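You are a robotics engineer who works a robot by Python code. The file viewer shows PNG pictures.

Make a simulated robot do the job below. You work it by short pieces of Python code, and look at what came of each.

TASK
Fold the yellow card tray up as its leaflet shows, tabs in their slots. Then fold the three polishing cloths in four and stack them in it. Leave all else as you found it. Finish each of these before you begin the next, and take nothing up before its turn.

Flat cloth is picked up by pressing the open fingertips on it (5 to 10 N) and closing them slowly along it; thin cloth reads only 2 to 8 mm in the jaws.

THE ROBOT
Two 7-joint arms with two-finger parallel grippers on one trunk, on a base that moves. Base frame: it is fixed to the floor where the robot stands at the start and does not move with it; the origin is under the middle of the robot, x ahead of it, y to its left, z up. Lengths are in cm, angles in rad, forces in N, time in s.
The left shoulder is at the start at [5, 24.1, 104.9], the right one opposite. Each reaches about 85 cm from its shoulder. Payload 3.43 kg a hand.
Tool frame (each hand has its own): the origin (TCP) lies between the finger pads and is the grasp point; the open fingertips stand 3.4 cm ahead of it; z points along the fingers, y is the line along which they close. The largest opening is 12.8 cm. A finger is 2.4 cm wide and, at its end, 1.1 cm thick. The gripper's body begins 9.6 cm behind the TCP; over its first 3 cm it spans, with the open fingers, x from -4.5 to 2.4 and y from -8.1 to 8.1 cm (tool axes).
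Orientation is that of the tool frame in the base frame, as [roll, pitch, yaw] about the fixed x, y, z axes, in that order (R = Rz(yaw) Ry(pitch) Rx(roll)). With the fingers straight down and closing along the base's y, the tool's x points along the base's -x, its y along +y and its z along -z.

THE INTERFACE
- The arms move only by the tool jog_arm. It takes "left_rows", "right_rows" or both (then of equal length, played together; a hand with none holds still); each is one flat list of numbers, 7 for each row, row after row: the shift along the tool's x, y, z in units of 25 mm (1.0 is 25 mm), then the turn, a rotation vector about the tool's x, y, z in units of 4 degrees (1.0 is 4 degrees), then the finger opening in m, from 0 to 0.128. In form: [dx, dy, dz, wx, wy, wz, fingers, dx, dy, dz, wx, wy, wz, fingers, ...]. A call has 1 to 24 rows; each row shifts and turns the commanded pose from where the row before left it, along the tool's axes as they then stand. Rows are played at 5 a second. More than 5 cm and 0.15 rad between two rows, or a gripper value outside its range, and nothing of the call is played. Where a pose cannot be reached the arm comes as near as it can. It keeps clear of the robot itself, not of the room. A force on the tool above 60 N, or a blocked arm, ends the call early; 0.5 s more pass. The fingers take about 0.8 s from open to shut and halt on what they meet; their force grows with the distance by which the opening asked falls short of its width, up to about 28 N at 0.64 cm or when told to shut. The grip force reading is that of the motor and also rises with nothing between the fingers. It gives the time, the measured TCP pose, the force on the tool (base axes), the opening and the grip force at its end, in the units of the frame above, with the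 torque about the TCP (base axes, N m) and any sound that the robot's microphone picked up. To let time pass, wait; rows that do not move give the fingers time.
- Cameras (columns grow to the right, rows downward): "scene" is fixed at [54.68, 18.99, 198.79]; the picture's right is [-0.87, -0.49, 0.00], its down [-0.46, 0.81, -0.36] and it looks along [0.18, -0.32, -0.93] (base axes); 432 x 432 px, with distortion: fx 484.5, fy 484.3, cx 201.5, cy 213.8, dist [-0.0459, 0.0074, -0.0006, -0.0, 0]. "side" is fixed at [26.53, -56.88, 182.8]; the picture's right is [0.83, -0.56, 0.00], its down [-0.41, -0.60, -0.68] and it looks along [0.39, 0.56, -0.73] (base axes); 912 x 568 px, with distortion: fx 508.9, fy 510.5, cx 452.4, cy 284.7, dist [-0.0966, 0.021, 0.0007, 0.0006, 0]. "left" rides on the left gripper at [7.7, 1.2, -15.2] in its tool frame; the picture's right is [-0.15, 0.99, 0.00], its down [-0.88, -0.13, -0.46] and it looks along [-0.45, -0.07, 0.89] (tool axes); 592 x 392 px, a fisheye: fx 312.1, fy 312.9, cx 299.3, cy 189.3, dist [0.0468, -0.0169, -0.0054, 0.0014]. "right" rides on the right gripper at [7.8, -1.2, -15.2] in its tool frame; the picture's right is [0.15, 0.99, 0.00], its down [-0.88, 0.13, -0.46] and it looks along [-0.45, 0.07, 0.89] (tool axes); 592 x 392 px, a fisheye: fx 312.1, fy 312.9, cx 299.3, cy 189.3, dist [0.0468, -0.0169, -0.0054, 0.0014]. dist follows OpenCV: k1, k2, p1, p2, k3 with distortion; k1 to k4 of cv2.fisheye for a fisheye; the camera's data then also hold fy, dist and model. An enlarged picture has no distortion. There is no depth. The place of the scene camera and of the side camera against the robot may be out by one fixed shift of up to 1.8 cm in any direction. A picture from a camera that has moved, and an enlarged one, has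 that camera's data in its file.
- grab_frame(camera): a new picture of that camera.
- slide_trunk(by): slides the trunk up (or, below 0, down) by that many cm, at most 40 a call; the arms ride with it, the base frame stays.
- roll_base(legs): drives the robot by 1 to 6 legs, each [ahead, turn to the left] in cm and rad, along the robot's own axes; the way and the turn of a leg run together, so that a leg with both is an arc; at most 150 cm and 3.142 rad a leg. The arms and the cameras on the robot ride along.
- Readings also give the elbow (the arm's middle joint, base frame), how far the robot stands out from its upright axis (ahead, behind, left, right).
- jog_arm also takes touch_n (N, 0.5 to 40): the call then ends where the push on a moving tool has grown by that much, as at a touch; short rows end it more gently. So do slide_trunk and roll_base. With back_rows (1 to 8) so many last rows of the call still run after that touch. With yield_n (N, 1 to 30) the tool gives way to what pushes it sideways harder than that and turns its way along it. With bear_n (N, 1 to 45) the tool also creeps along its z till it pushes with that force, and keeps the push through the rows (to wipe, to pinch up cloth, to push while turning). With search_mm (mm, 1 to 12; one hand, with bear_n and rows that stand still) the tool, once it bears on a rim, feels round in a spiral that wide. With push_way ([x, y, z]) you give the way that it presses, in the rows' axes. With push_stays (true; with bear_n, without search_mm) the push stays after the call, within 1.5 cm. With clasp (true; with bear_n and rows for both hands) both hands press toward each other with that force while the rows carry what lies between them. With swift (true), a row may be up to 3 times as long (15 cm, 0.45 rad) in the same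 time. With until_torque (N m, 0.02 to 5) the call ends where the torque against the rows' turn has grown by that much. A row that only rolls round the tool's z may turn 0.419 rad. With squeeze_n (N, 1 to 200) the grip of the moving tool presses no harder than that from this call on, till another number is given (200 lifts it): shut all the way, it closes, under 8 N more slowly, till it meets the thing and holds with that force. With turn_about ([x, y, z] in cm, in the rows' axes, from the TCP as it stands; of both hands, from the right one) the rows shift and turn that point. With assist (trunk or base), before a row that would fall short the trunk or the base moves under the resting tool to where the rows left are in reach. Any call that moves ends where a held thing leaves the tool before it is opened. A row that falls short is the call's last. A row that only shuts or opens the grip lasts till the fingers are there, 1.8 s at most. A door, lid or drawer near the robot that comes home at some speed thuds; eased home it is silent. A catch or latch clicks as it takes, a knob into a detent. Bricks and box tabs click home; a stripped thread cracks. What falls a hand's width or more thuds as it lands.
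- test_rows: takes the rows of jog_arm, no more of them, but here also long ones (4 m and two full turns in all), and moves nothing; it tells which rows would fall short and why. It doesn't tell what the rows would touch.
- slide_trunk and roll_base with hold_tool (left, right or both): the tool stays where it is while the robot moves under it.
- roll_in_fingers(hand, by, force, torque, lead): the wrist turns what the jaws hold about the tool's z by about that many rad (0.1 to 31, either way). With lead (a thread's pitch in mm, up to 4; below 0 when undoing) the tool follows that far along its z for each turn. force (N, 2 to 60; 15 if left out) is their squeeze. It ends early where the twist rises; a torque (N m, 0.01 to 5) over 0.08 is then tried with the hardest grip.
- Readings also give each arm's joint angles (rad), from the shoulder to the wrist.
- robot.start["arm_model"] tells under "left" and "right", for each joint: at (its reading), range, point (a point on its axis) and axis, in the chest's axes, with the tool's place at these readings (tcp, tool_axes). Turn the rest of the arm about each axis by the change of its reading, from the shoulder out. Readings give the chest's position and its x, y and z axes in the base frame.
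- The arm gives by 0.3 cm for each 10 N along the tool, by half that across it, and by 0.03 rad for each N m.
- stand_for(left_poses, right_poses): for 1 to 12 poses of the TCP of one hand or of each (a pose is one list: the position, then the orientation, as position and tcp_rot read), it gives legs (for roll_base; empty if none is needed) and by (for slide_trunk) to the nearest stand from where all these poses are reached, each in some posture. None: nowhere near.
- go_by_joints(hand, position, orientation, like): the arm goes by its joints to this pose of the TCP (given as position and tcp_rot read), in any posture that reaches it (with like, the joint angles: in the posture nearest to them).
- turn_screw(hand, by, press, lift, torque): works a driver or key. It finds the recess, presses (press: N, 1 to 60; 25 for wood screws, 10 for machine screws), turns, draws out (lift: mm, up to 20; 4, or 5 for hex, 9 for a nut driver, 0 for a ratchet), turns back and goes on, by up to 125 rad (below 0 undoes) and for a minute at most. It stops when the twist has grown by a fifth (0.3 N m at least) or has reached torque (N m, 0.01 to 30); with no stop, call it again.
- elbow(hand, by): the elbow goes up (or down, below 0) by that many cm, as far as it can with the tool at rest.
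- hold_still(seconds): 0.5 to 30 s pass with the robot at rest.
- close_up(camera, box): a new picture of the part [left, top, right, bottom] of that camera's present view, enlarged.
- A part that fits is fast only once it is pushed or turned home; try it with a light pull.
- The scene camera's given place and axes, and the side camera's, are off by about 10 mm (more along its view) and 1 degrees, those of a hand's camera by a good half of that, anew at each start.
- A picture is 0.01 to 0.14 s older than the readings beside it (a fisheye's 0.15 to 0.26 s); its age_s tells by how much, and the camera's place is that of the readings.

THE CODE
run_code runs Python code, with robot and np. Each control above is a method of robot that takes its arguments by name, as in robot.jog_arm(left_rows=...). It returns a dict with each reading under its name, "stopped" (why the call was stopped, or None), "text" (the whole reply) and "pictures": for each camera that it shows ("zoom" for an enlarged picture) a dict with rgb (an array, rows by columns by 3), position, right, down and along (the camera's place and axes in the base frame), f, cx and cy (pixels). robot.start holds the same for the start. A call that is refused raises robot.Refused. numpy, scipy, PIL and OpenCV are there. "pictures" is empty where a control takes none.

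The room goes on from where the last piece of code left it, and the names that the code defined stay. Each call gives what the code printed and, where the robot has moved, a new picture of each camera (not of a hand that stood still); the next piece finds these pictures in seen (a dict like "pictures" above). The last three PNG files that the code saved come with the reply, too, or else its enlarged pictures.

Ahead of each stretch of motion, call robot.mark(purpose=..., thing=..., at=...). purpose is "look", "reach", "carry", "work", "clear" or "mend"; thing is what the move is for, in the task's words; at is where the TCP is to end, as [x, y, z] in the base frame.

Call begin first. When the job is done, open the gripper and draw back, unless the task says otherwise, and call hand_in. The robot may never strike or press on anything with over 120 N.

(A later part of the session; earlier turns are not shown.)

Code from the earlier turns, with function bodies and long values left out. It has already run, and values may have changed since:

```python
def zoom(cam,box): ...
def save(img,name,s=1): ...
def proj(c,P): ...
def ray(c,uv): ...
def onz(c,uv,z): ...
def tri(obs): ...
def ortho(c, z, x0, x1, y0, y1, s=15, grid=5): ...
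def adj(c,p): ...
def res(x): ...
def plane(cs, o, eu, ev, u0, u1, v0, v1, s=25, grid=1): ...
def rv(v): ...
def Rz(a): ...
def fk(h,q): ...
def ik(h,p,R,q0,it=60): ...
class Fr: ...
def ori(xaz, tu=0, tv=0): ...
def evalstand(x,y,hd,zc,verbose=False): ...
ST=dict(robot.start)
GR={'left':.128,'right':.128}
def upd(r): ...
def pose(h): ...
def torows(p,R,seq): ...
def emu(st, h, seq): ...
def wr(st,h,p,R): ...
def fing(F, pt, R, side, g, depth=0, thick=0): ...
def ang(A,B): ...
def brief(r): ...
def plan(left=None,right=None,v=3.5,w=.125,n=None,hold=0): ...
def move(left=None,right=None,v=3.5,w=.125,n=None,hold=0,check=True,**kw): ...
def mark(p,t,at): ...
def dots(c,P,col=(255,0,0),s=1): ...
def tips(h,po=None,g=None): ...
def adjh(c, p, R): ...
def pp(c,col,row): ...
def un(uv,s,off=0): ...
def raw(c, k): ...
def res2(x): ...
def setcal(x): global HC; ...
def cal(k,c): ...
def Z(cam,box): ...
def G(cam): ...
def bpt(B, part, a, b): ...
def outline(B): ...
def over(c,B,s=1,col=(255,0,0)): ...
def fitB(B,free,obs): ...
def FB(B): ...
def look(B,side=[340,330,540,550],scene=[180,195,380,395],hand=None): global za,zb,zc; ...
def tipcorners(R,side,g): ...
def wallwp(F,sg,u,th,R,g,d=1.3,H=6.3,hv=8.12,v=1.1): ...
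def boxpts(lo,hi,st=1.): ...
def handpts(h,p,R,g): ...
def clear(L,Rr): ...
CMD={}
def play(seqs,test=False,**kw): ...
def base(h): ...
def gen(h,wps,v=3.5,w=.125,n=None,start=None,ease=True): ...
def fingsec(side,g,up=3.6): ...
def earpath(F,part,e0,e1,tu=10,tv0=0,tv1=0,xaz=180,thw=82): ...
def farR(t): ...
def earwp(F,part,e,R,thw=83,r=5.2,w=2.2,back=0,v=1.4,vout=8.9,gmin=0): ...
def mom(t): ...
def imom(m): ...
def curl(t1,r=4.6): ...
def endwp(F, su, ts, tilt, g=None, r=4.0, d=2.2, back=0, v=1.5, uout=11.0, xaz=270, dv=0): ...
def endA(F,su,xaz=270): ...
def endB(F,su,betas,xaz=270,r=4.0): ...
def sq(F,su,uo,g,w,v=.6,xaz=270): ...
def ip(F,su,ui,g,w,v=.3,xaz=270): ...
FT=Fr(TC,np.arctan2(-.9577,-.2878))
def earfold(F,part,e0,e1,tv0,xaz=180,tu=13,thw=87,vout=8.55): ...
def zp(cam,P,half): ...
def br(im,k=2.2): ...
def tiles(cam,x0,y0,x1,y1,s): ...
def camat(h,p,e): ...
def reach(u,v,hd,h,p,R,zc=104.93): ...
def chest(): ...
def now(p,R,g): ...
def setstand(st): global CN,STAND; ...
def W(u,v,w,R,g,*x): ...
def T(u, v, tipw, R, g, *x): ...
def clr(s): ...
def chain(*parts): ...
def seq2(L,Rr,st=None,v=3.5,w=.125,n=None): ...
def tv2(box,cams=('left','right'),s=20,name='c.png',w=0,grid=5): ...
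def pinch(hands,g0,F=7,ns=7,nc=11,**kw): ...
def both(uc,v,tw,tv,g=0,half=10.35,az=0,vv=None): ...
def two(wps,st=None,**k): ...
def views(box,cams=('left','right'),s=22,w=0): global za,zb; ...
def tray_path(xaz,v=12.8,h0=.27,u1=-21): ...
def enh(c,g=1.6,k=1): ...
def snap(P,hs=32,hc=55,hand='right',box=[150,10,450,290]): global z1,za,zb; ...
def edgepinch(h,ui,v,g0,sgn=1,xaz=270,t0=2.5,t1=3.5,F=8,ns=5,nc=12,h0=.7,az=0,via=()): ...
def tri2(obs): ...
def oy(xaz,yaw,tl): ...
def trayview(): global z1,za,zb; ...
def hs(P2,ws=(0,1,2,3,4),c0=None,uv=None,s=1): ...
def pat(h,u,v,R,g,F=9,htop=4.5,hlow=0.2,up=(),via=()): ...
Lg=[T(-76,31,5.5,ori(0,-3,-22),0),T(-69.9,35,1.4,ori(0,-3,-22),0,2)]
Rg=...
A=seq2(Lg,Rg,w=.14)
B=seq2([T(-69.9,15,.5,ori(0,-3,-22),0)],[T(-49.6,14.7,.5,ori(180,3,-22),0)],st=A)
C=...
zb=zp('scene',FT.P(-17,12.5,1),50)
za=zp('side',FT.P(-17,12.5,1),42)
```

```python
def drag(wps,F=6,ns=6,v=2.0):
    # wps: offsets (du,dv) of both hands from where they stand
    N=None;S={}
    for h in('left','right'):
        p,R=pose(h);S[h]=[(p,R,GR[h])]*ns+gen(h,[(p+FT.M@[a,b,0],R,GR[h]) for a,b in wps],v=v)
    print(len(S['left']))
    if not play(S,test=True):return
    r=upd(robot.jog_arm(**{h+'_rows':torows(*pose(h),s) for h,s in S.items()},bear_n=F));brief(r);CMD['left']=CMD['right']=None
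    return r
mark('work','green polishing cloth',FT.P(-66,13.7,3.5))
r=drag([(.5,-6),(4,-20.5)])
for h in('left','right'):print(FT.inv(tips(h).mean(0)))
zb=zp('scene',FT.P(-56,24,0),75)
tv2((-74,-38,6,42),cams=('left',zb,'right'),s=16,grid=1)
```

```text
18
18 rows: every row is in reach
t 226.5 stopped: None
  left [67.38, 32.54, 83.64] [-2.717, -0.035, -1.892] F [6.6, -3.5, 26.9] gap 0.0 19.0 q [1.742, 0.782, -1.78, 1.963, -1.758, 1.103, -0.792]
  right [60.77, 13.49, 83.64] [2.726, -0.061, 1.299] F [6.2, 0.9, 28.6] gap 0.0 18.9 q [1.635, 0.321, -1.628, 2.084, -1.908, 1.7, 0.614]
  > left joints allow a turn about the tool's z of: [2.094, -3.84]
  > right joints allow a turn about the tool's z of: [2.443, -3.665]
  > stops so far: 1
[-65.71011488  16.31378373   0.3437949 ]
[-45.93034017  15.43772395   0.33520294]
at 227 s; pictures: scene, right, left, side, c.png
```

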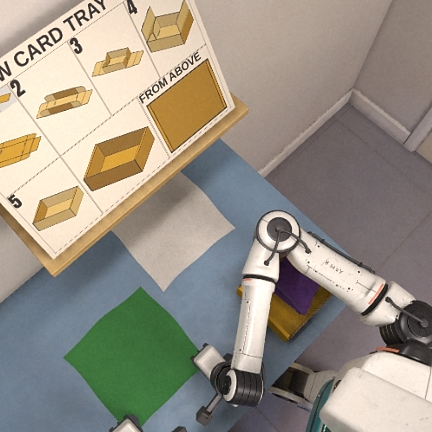

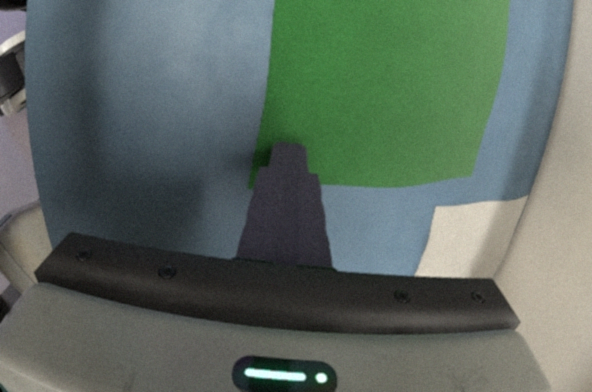

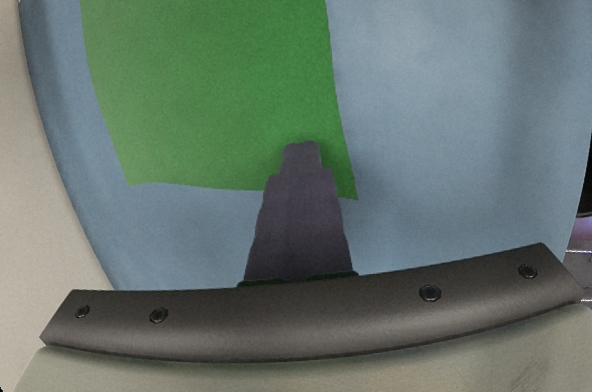

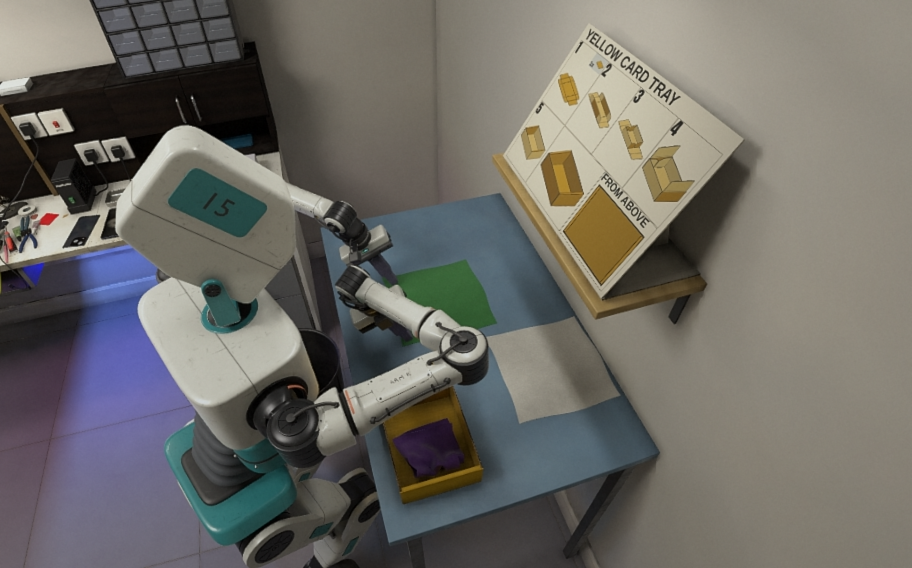

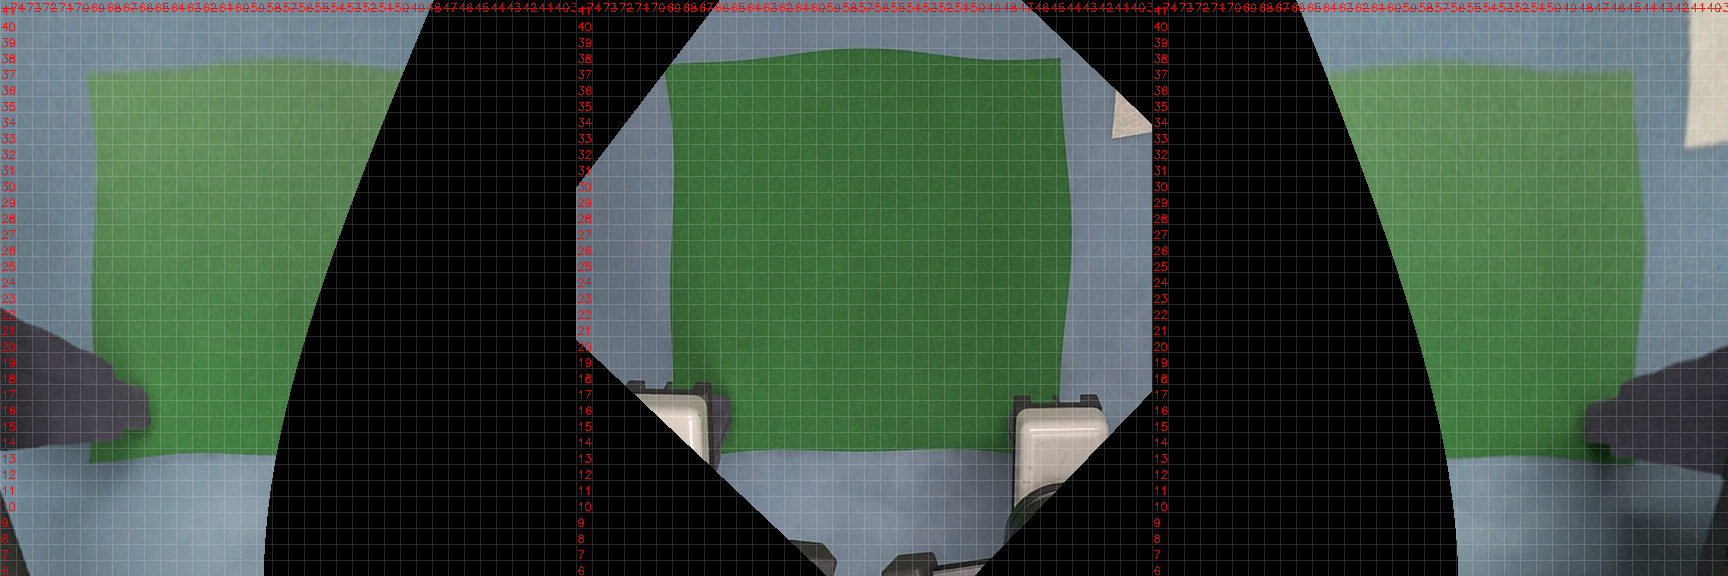

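```python
def guesscmd(h,R=None):
    p,Rm=pose(h);F=np.array(ST[h+'_force']);return p-F*[.03,.03,.05],(Rm if R is None else R)
CMD['left']=guesscmd('left',FT.R(ori(0,-3,-22)));CMD['right']=guesscmd('right',FT.R(ori(180,3,-22)))
A=two([both(-55.8,16,2.2,-21,half=10.1,vv=1.5),both(-55.65,22,3,-7,g=.04,half=10.4,vv=2.5),both(-55.65,25.5,1.7,0,g=.052,half=10.45,vv=2)])
B=two([both(-55.65,25.5,.1,0,half=10.45),both(-55,25.7,7,-3),both(-51,26.5,12.5,-11),both(-46,27,12.5,-15),both(-46,15,1.4,-24),both(-46,11,6,-17)],st=A)
print(min(clr(A)));play(chain(A,B),test=True)
mark('reach','green polishing cloth',A['left'][-1][0])
if play(A,test=True): r=play(A)
for h in('left','right'):print(FT.inv(tips(h).mean(0)))
tv2((-73,-38,9,42),s=22,grid=1)
```

```text
1.8
24 rows: every row is in reach
9 rows: every row is in reach
t 229.0 stopped: None
  left [77.25, 30.0, 84.65] [-3.142, -0.051, -1.868] F [1.5, 0.0, -1.2] gap 5.22 0.1 q [1.696, 0.188, -1.724, 0.911, -1.346, 1.531, -1.311]
  right [71.41, 9.45, 85.14] [-3.14, -0.054, 1.281] F [-3.2, 2.5, 1.7] gap 5.25 0.1 q [1.581, 0.483, -1.471, 1.541, -1.559, 1.623, -0.07]
  > left joints allow a turn about the tool's z of: [1.571, -4.363]
  > right joints allow a turn about the tool's z of: [2.967, -2.793]
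  > stops so far: 1
[-66.09419018  25.09804778   1.05442102]
[-45.08971053  25.41586071   1.5449603 ]
at 229 s; pictures: scene, right, left, side, c.png
```

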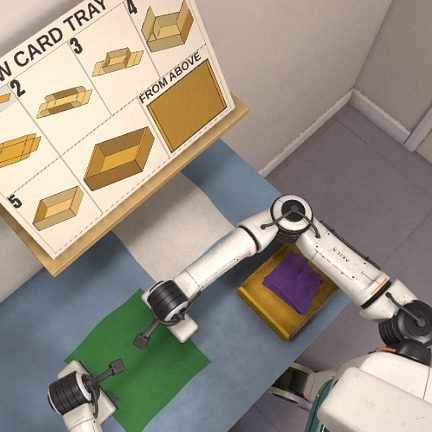

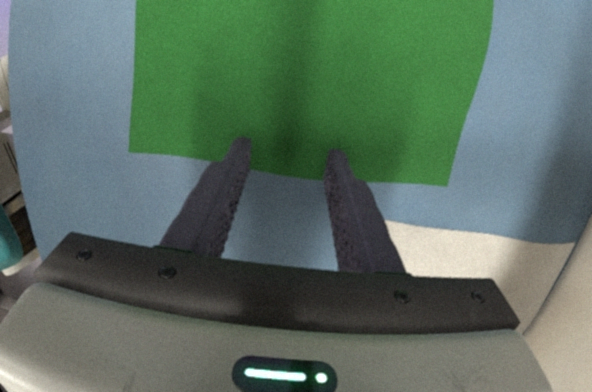

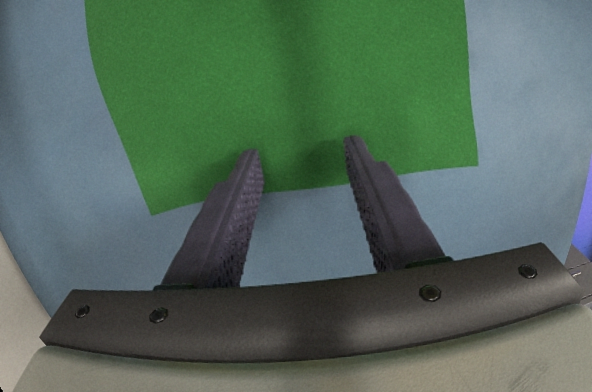

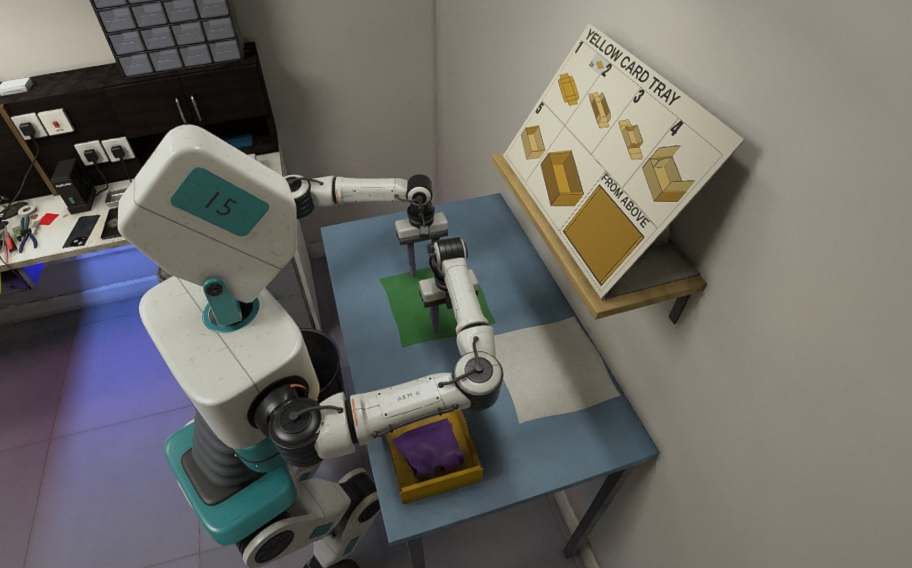

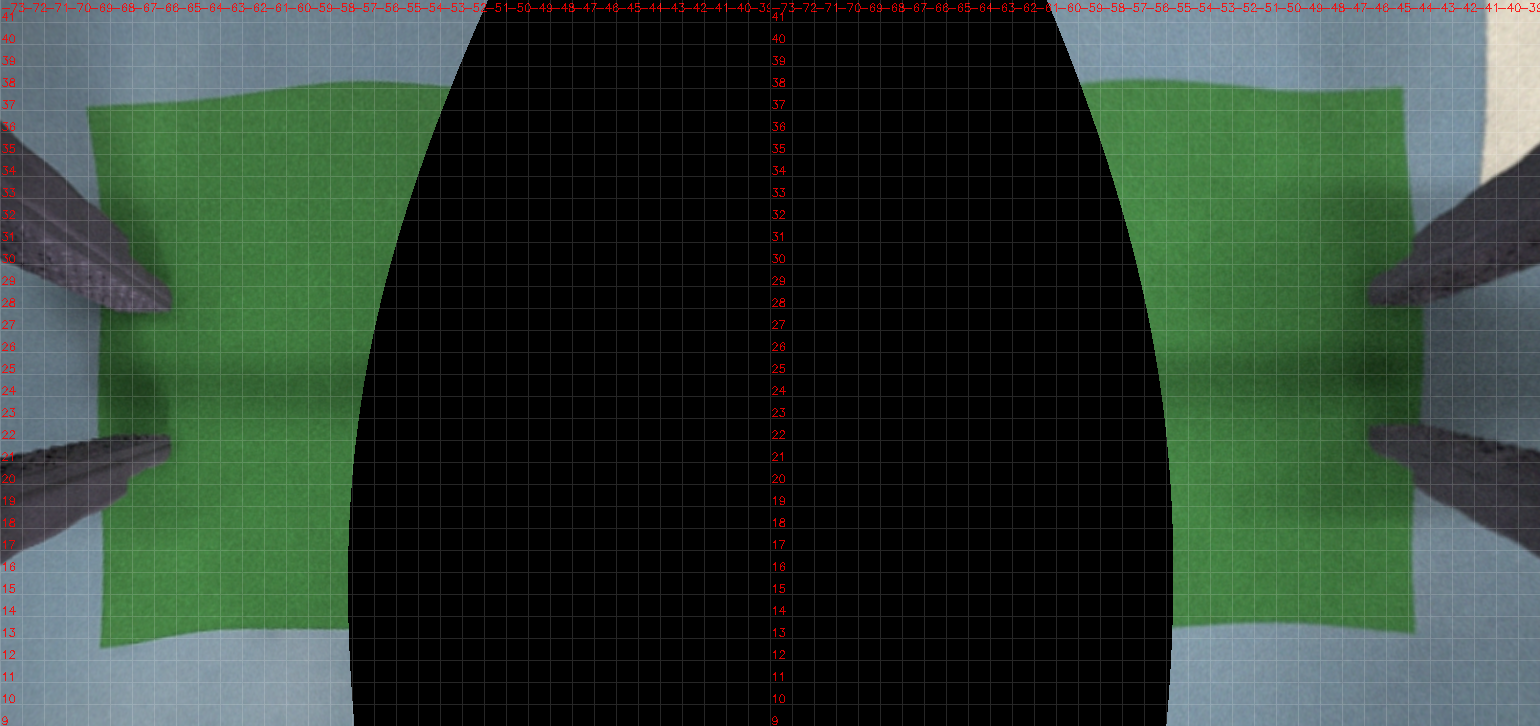

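```python
def pinch2(tg,g0=.052,F=7,ns=5,nc=12):
    # tg: hand -> (du,dv,dz) made in the first rows
    S={}
    for h,d in tg.items():
        p,R=pose(h);p2=p+FT.M@np.array(d,float)
        S[h]=[((p+p2)/2,R,g0),(p2,R,g0)]+[(p2,R,g0)]*ns+[(p2-[0,0,.004*k],R,g0*(1-k/nc)) for k in range(1,nc+1)];S[h]+=[S[h][-1]]*3
    r=upd(robot.jog_arm(**{h+'_rows':torows(*pose(h),s) for h,s in S.items()},bear_n=F));brief(r)
    for h in tg:GR[h]=0;CMD[h]=None
    return r
mark('reach','green polishing cloth',FT.P(-66.1,25.1,3.4))
r=pinch2({'left':(-.1,0,0),'right':(-.1,.2,-.5)})
for h in('left','right'):print(FT.inv(tips(h).mean(0)))
tv2((-73,-38,9,42),s=22,grid=1)
```

```text
t 236.4 stopped: None
  left [77.34, 29.94, 83.56] [-3.142, -0.047, -1.864] F [3.0, -2.0, 7.6] gap 0.21 28.0 q [1.677, 0.18, -1.728, 0.899, -1.356, 1.517, -1.312]
  right [71.6, 9.62, 83.58] [3.14, -0.051, 1.283] F [-1.7, 0.7, 6.6] gap 0.21 28.1 q [1.555, 0.475, -1.485, 1.529, -1.585, 1.599, -0.077]
  > left joints allow a turn about the tool's z of: [1.571, -4.363]
  > right joints allow a turn about the tool's z of: [2.967, -2.793]
  > stops so far: 1
[-6.60762063e+01  2.52022185e+01 -3.62451095e-02]
[-4.52970465e+01  2.55594015e+01 -1.55749518e-02]
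at 236 s; pictures: scene, right, left, side, c.png
```

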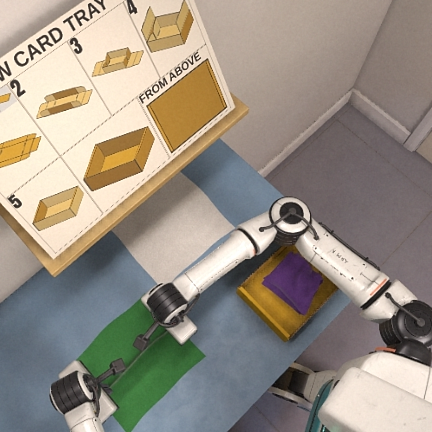

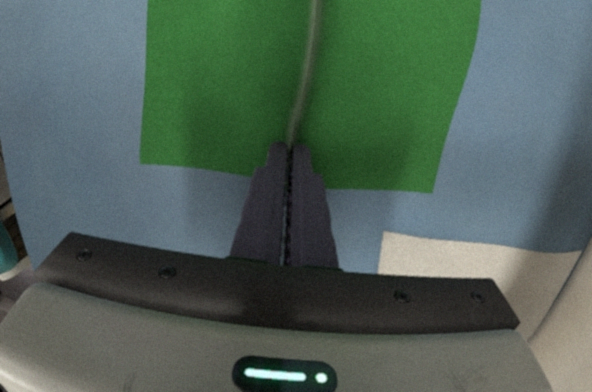

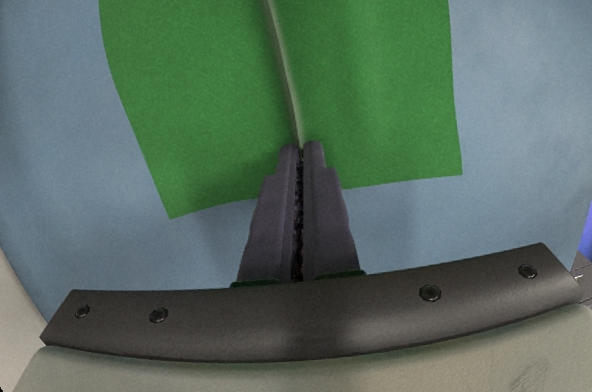

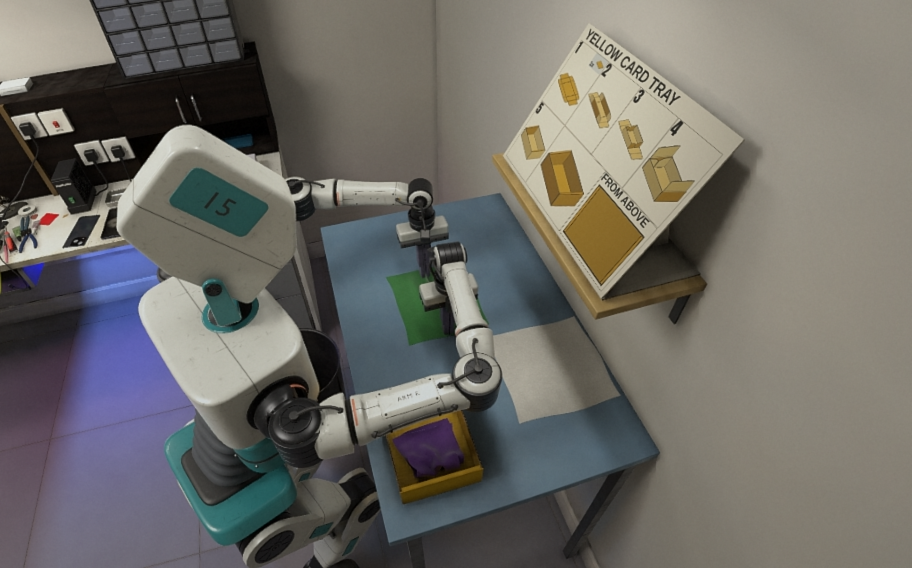

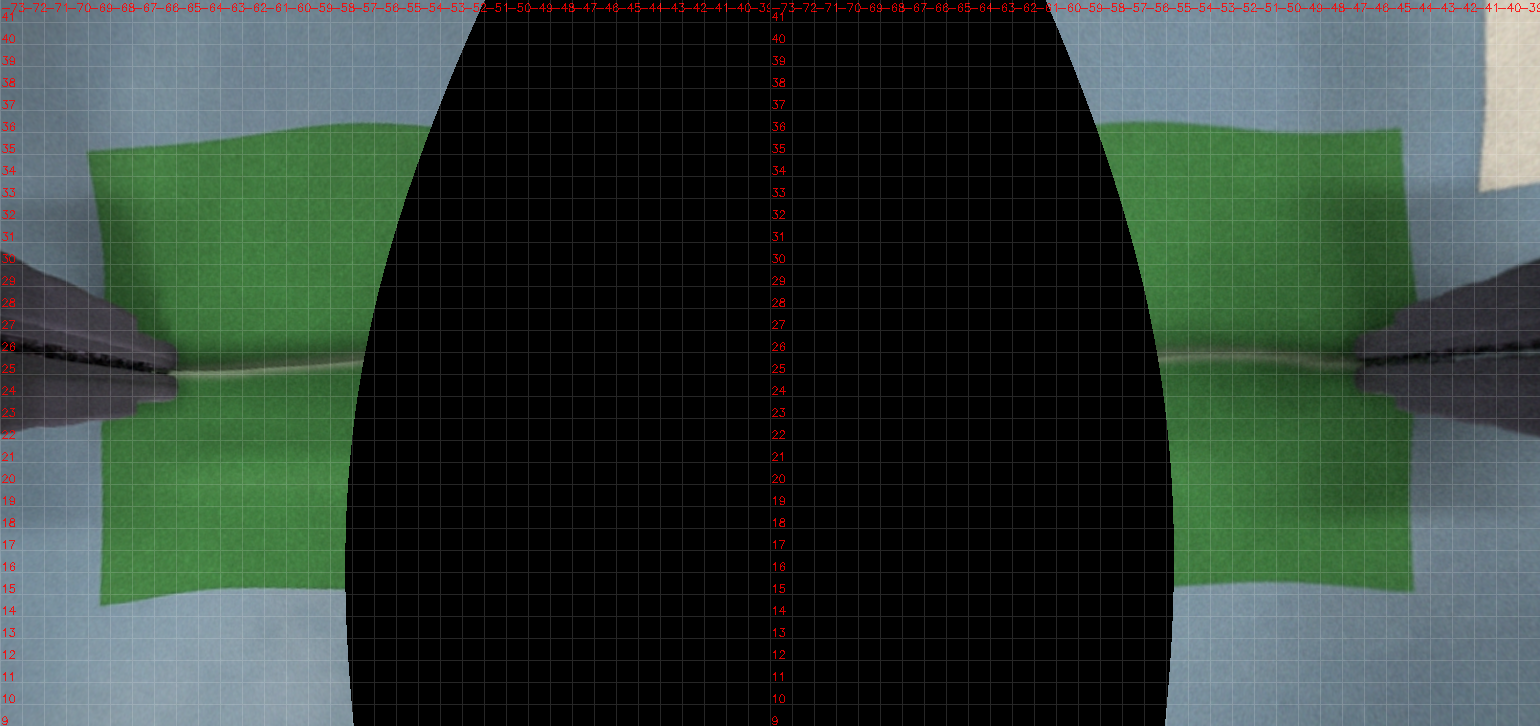

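```python
for h in('left','right'):CMD[h]=guesscmd(h)
hf=10.38
B=two([both(-55.65,25.4,1.5,0,az=1,vv=1,half=hf),both(-55.2,25.5,7,-3,az=.8,vv=2,half=hf),both(-53.5,26,11.7,-8,az=.4,vv=2.2,half=hf),both(-49.5,27,13,-13,vv=2.2,half=hf),both(-46.3,27.5,12.3,-15,vv=1.8,half=hf),
       both(-46,25,10,-17,vv=1.8,half=hf),both(-46,19.5,4.6,-20,vv=2,half=hf),both(-46,14.8,1.4,-24,vv=1.6,half=hf)])
print(min(clr(B)))
mark('work','green polishing cloth',B['left'][-1][0])
if play(B,test=True): r=play(B)
for h in('left','right'):print(FT.inv(tips(h).mean(0)))
views((-63,-29,7,31),cams=('scene','left','right'),s=17)
```

```text
2.6
22 rows: every row is in reach
t 241.2 stopped: None
  left [63.35, 24.06, 84.51] [-2.726, -0.054, -1.88] F [1.0, -3.0, -1.1] gap 0.21 28.1 q [1.803, 0.585, -1.787, 2.079, -1.791, 1.148, -0.457]
  right [57.16, 3.85, 84.44] [2.726, -0.047, 1.295] F [-0.5, 1.6, 0.6] gap 0.21 28.0 q [1.627, 0.621, -1.581, 2.429, -1.881, 1.77, 0.642]
  > left joints allow a turn about the tool's z of: [2.618, -3.491]
  > right joints allow a turn about the tool's z of: [2.443, -3.665]
  > stops so far: 1
[-56.38685481  14.86753869   1.20395162]
[-35.61029251  14.75638443   1.1328525 ]
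at 241 s; pictures: scene, right, left, side, a.png, b.png, c.png
```

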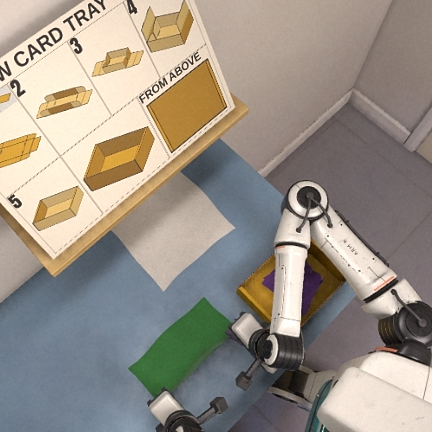

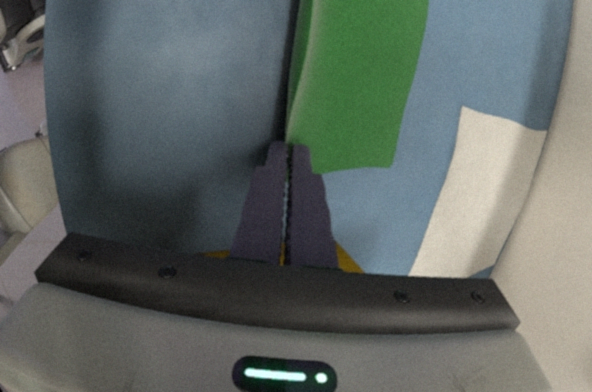

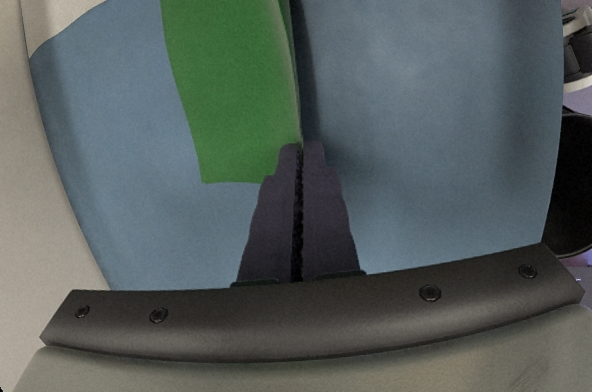

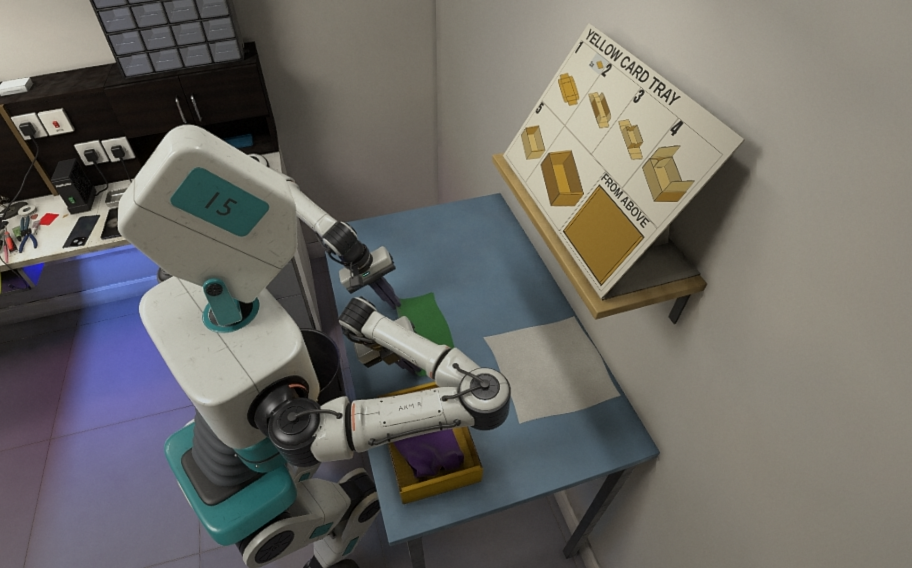

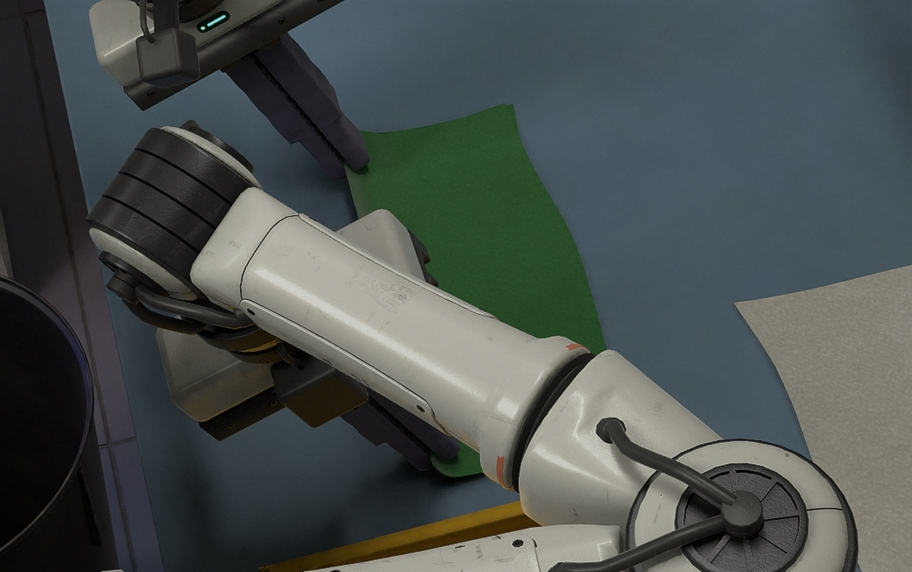

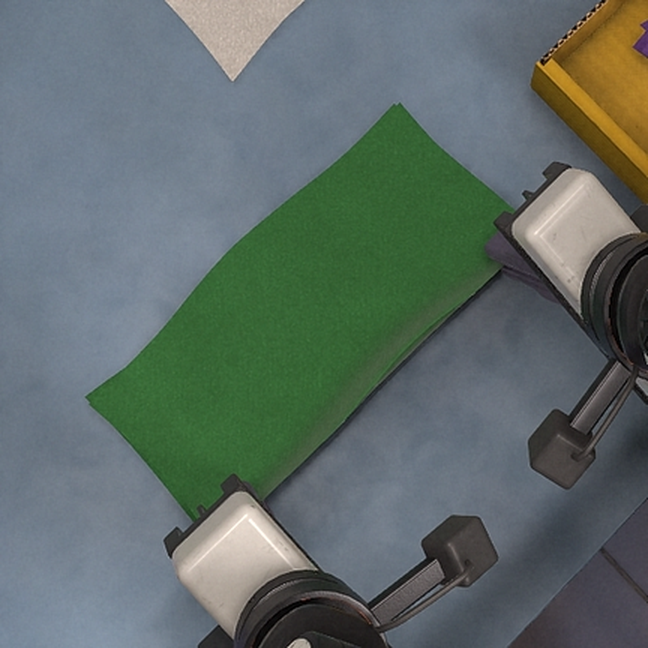

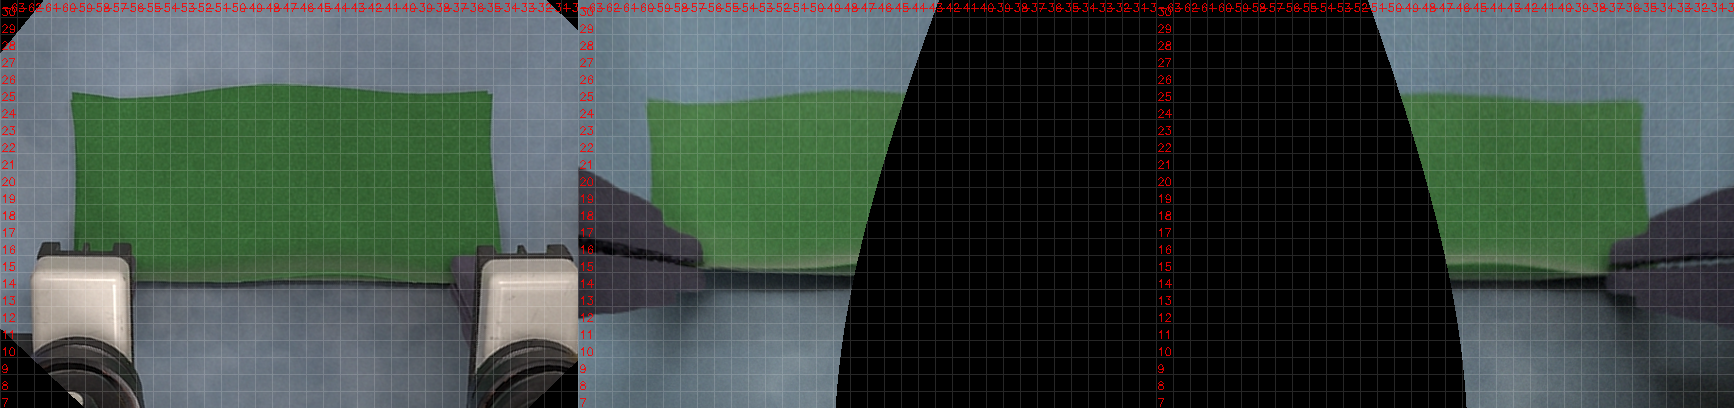

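```python
E=two([both(-46,14.6,1.4,-24,g=.02,half=hf),both(-46,14.1,1.5,-23,g=.024,vv=.6,half=hf),both(-46,11.7,2.0,-19,g=.024,vv=1.3,half=hf)])
E2=seq2([T(-59,11.5,6,ori(0,-4,-15),.024,2.2),T(-82,19,8,ori(0,-5,-15),.0)],[T(-35.6,12.5,5.5,ori(188,3,-13),.028,2.2),T(-35.3,19.4,4,ori(270,2.5),.043)],st=E,w=.14)
print(min(clr(E2)))
mark('clear','green polishing cloth',E2['right'][-1][0])
if play(chain(E,E2),test=True): r=play(chain(E,E2))
zb=zp('scene',FT.P(-46,19,0),62)
tv2((-62,-28,9,30),cams=(zb,'right'),s=24,grid=1)
za=zp('side',FT.P(-42,19,0),40);save(enh(za,1.7,.7),'a.png')
```

```text
3.1
18 rows: every row is in reach
t 245.4 stopped: None
  left [75.2, 47.24, 91.3] [-2.88, -0.079, -1.888] F [0.9, -1.7, 0.6] gap 0.0 21.6 q [1.808, 0.752, -1.682, 1.283, -1.356, 1.403, -1.506]
  right [62.86, 1.84, 87.46] [3.096, -0.002, 2.85] F [-2.0, 1.5, 2.3] gap 4.32 0.0 q [1.614, 0.798, -1.431, 2.005, -1.473, 1.667, -1.482]
  > left joints allow a turn about the tool's z of: [1.396, -4.538]
  > right joints allow a turn about the tool's z of: [4.538, -1.396]
  > stops so far: 1
at 245 s; pictures: scene, right, left, side, c.png, a.png
```

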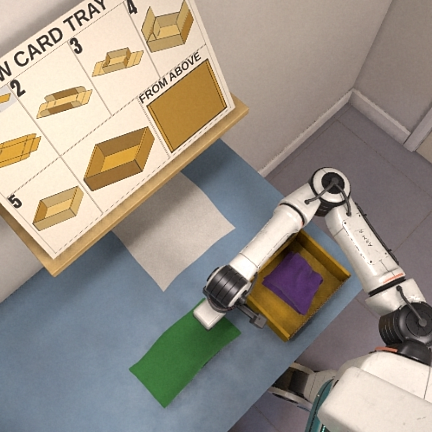

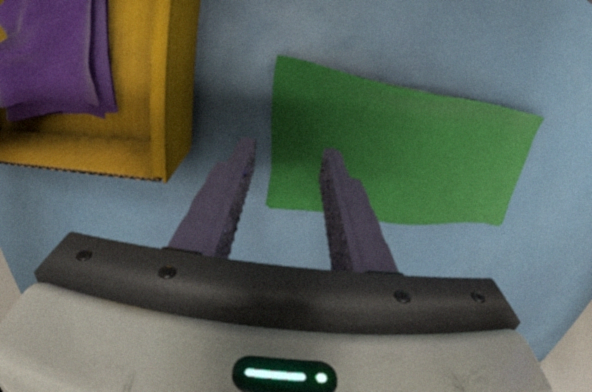

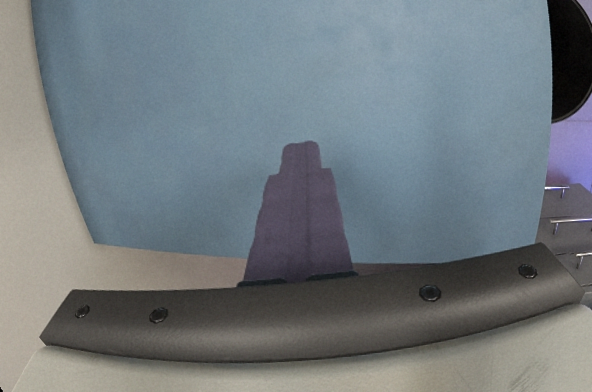

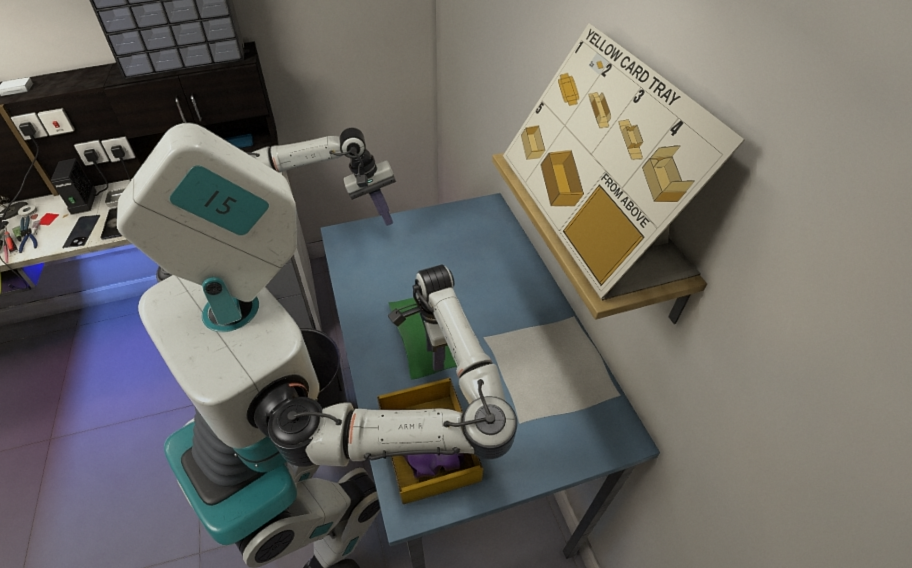

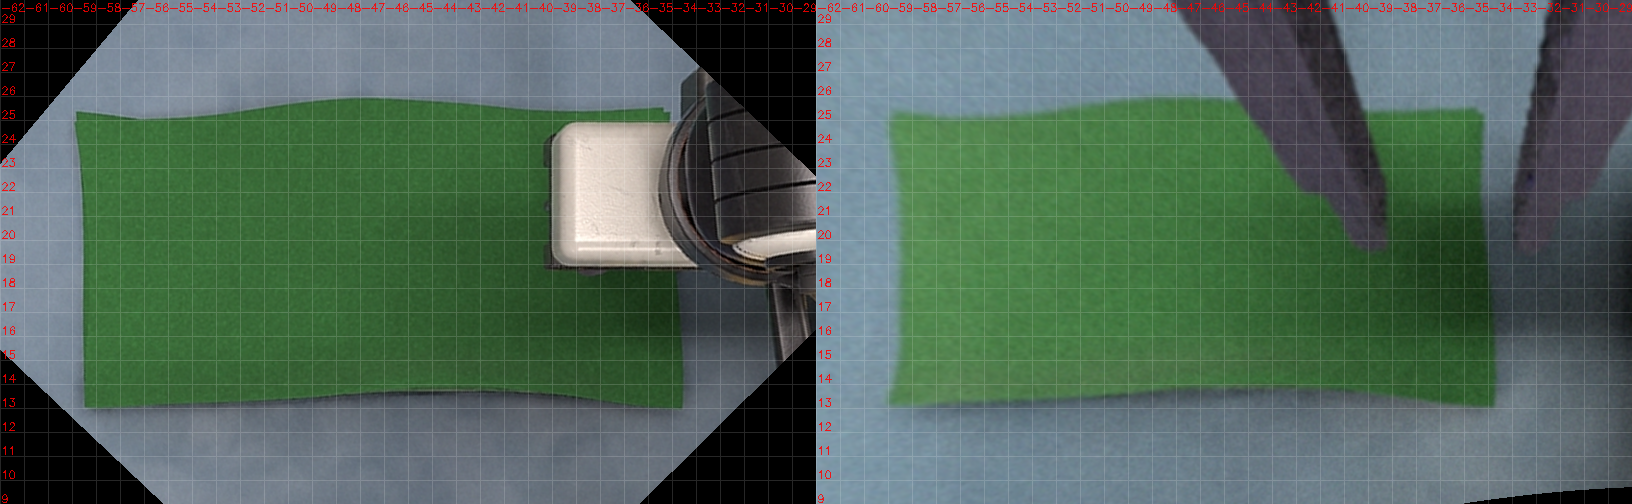

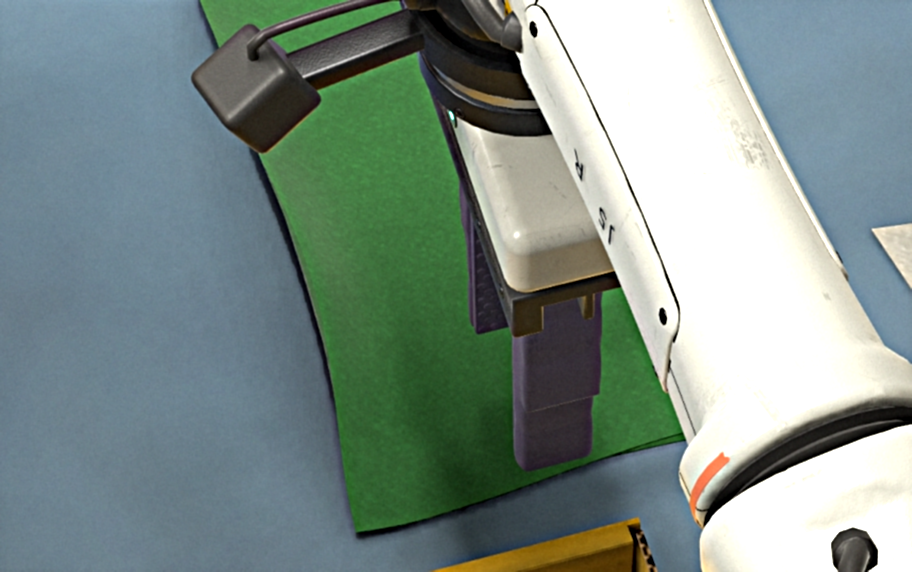

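```python
mark('reach','green polishing cloth',FT.P(-37.5,19.3,3.4))
r=edgepinch('right',-37.5,19.3,4.3,ns=6)
print(FT.inv(tips('right').mean(0)))
snap(FT.P(-42,19,1),hs=34,hc=62)
```

```text
4 rows: every row is in reach
t 246.5 stopped: None
  left [75.17, 47.35, 91.32] [-2.873, -0.084, -1.888] F [0.6, -0.6, -1.4] gap 0.0 21.4 q [1.806, 0.761, -1.679, 1.286, -1.354, 1.398, -1.508]
  right [62.78, 1.91, 84.05] [3.096, -0.002, 2.85] F [-2.2, 1.2, 0.9] gap 4.32 0.1 q [1.55, 0.805, -1.47, 2.023, -1.55, 1.611, -1.478]
  > right joints allow a turn about the tool's z of: [4.363, -1.396]
  > stops so far: 1
t 250.9 stopped: None
  left [75.14, 47.35, 91.33] [-2.873, -0.084, -1.888] F [1.6, -0.3, -0.8] gap 0.0 22.0 q [1.806, 0.761, -1.679, 1.286, -1.354, 1.398, -1.508]
  right [63.39, 3.91, 83.55] [3.084, 0.005, 2.85] F [-1.8, -0.6, 6.5] gap 0.27 17.5 q [1.538, 0.744, -1.471, 1.983, -1.574, 1.593, -1.459]
  > right joints allow a turn about the tool's z of: [4.363, -1.396]
  > stops so far: 1
[-37.48817938  19.35228621  -0.04432038]
at 251 s; pictures: scene, right, side, a.png, b.png, c.png
```

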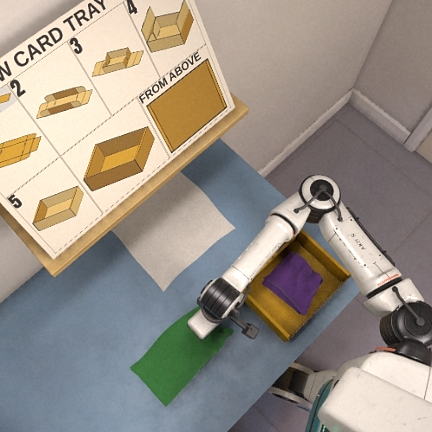

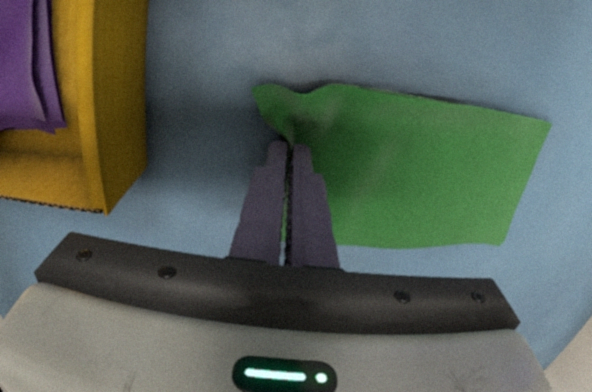

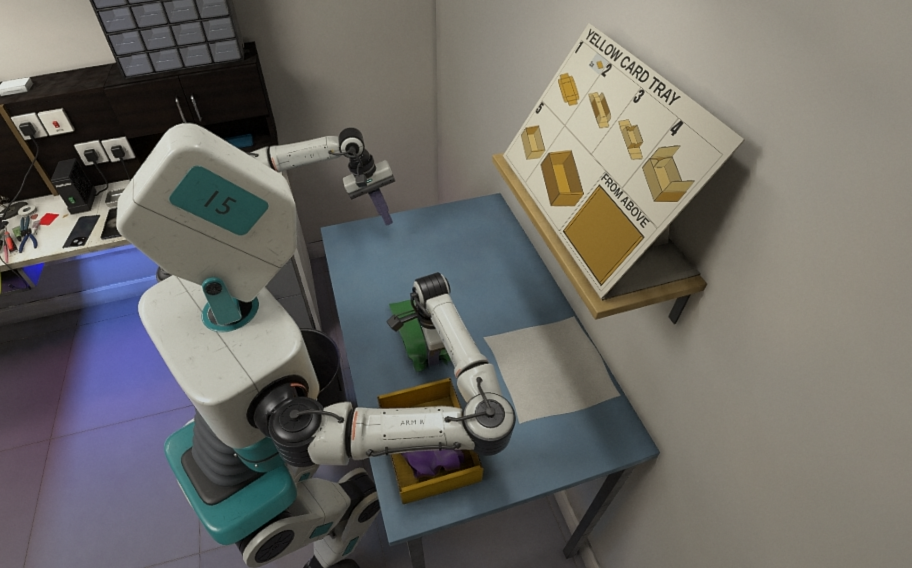

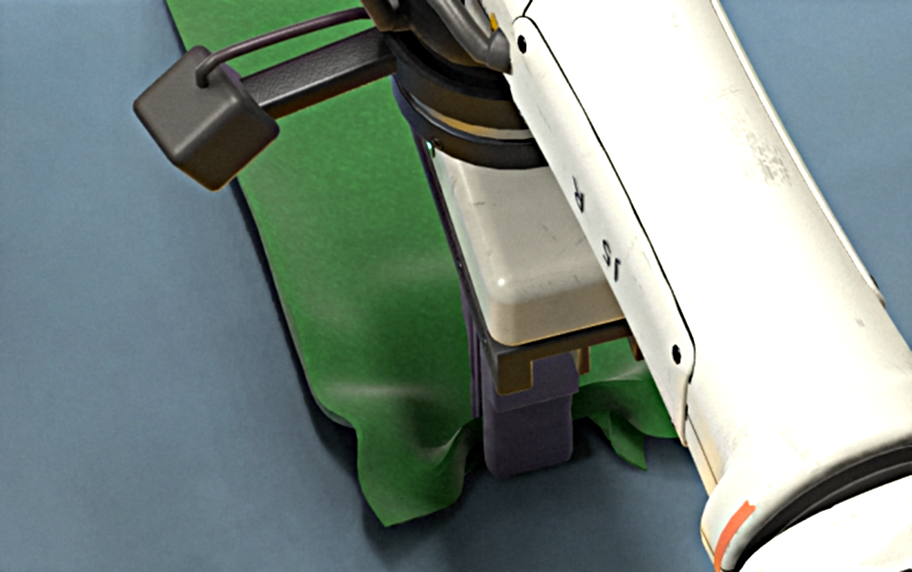

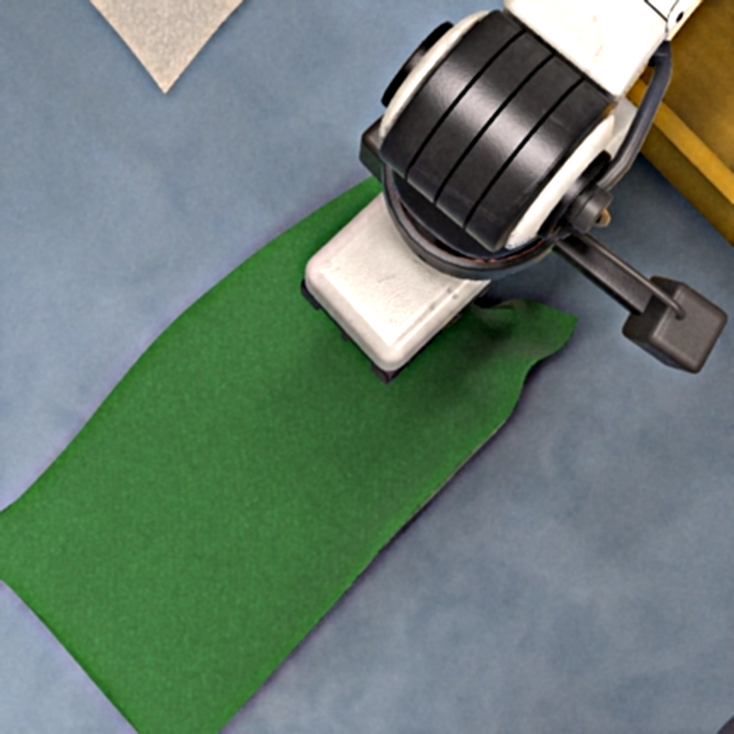

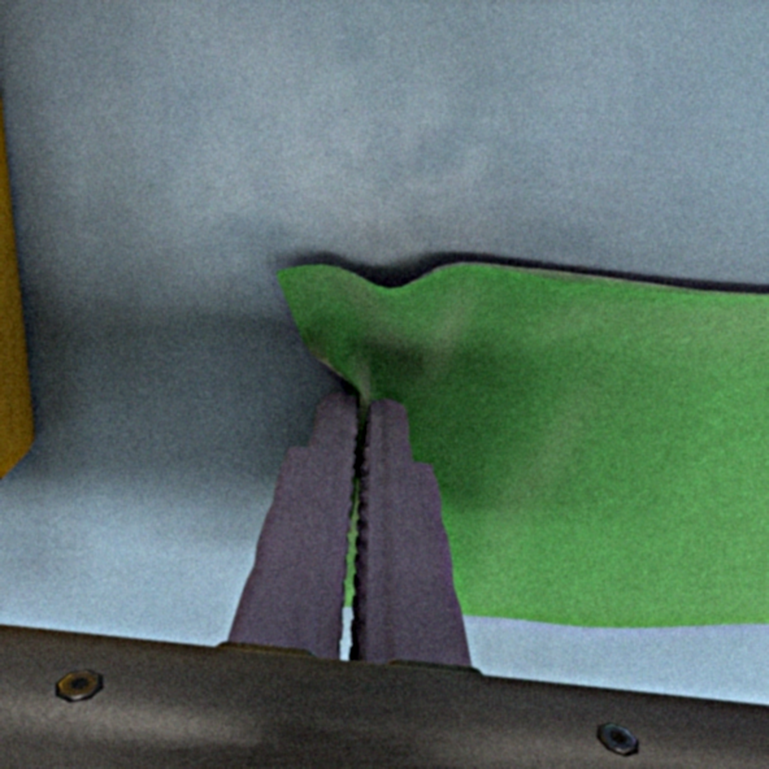

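```python
CMD['right']=guesscmd('right')
mark('work','green polishing cloth',FT.P(-38,19.3,8.5))
r=move(right=[T(-37.2,19.3,1.2,ori(270,4),0,1),T(-36.8,19.3,3.2,ori(270,5),0,1.5),T(-37.8,19.3,5.3,ori(270,3),0,1.6)])
snap(FT.P(-40,19,3),hs=28,hc=62)
```

```text
6 rows: every row is in reach
t 252.5 stopped: None
  left [75.16, 47.35, 91.32] [-2.873, -0.084, -1.888] F [0.8, 0.1, -0.4] gap 0.0 22.2 q [1.806, 0.761, -1.679, 1.286, -1.354, 1.398, -1.508]
  right [63.36, 4.23, 88.77] [3.084, -0.002, 2.85] F [-2.1, 0.0, 0.9] gap 0.24 16.8 q [1.623, 0.719, -1.403, 1.95, -1.463, 1.686, -1.456]
  > right joints allow a turn about the tool's z of: [4.538, -1.571]
  > stops so far: 1
at 253 s; pictures: scene, right, side, a.png, b.png, c.png
```

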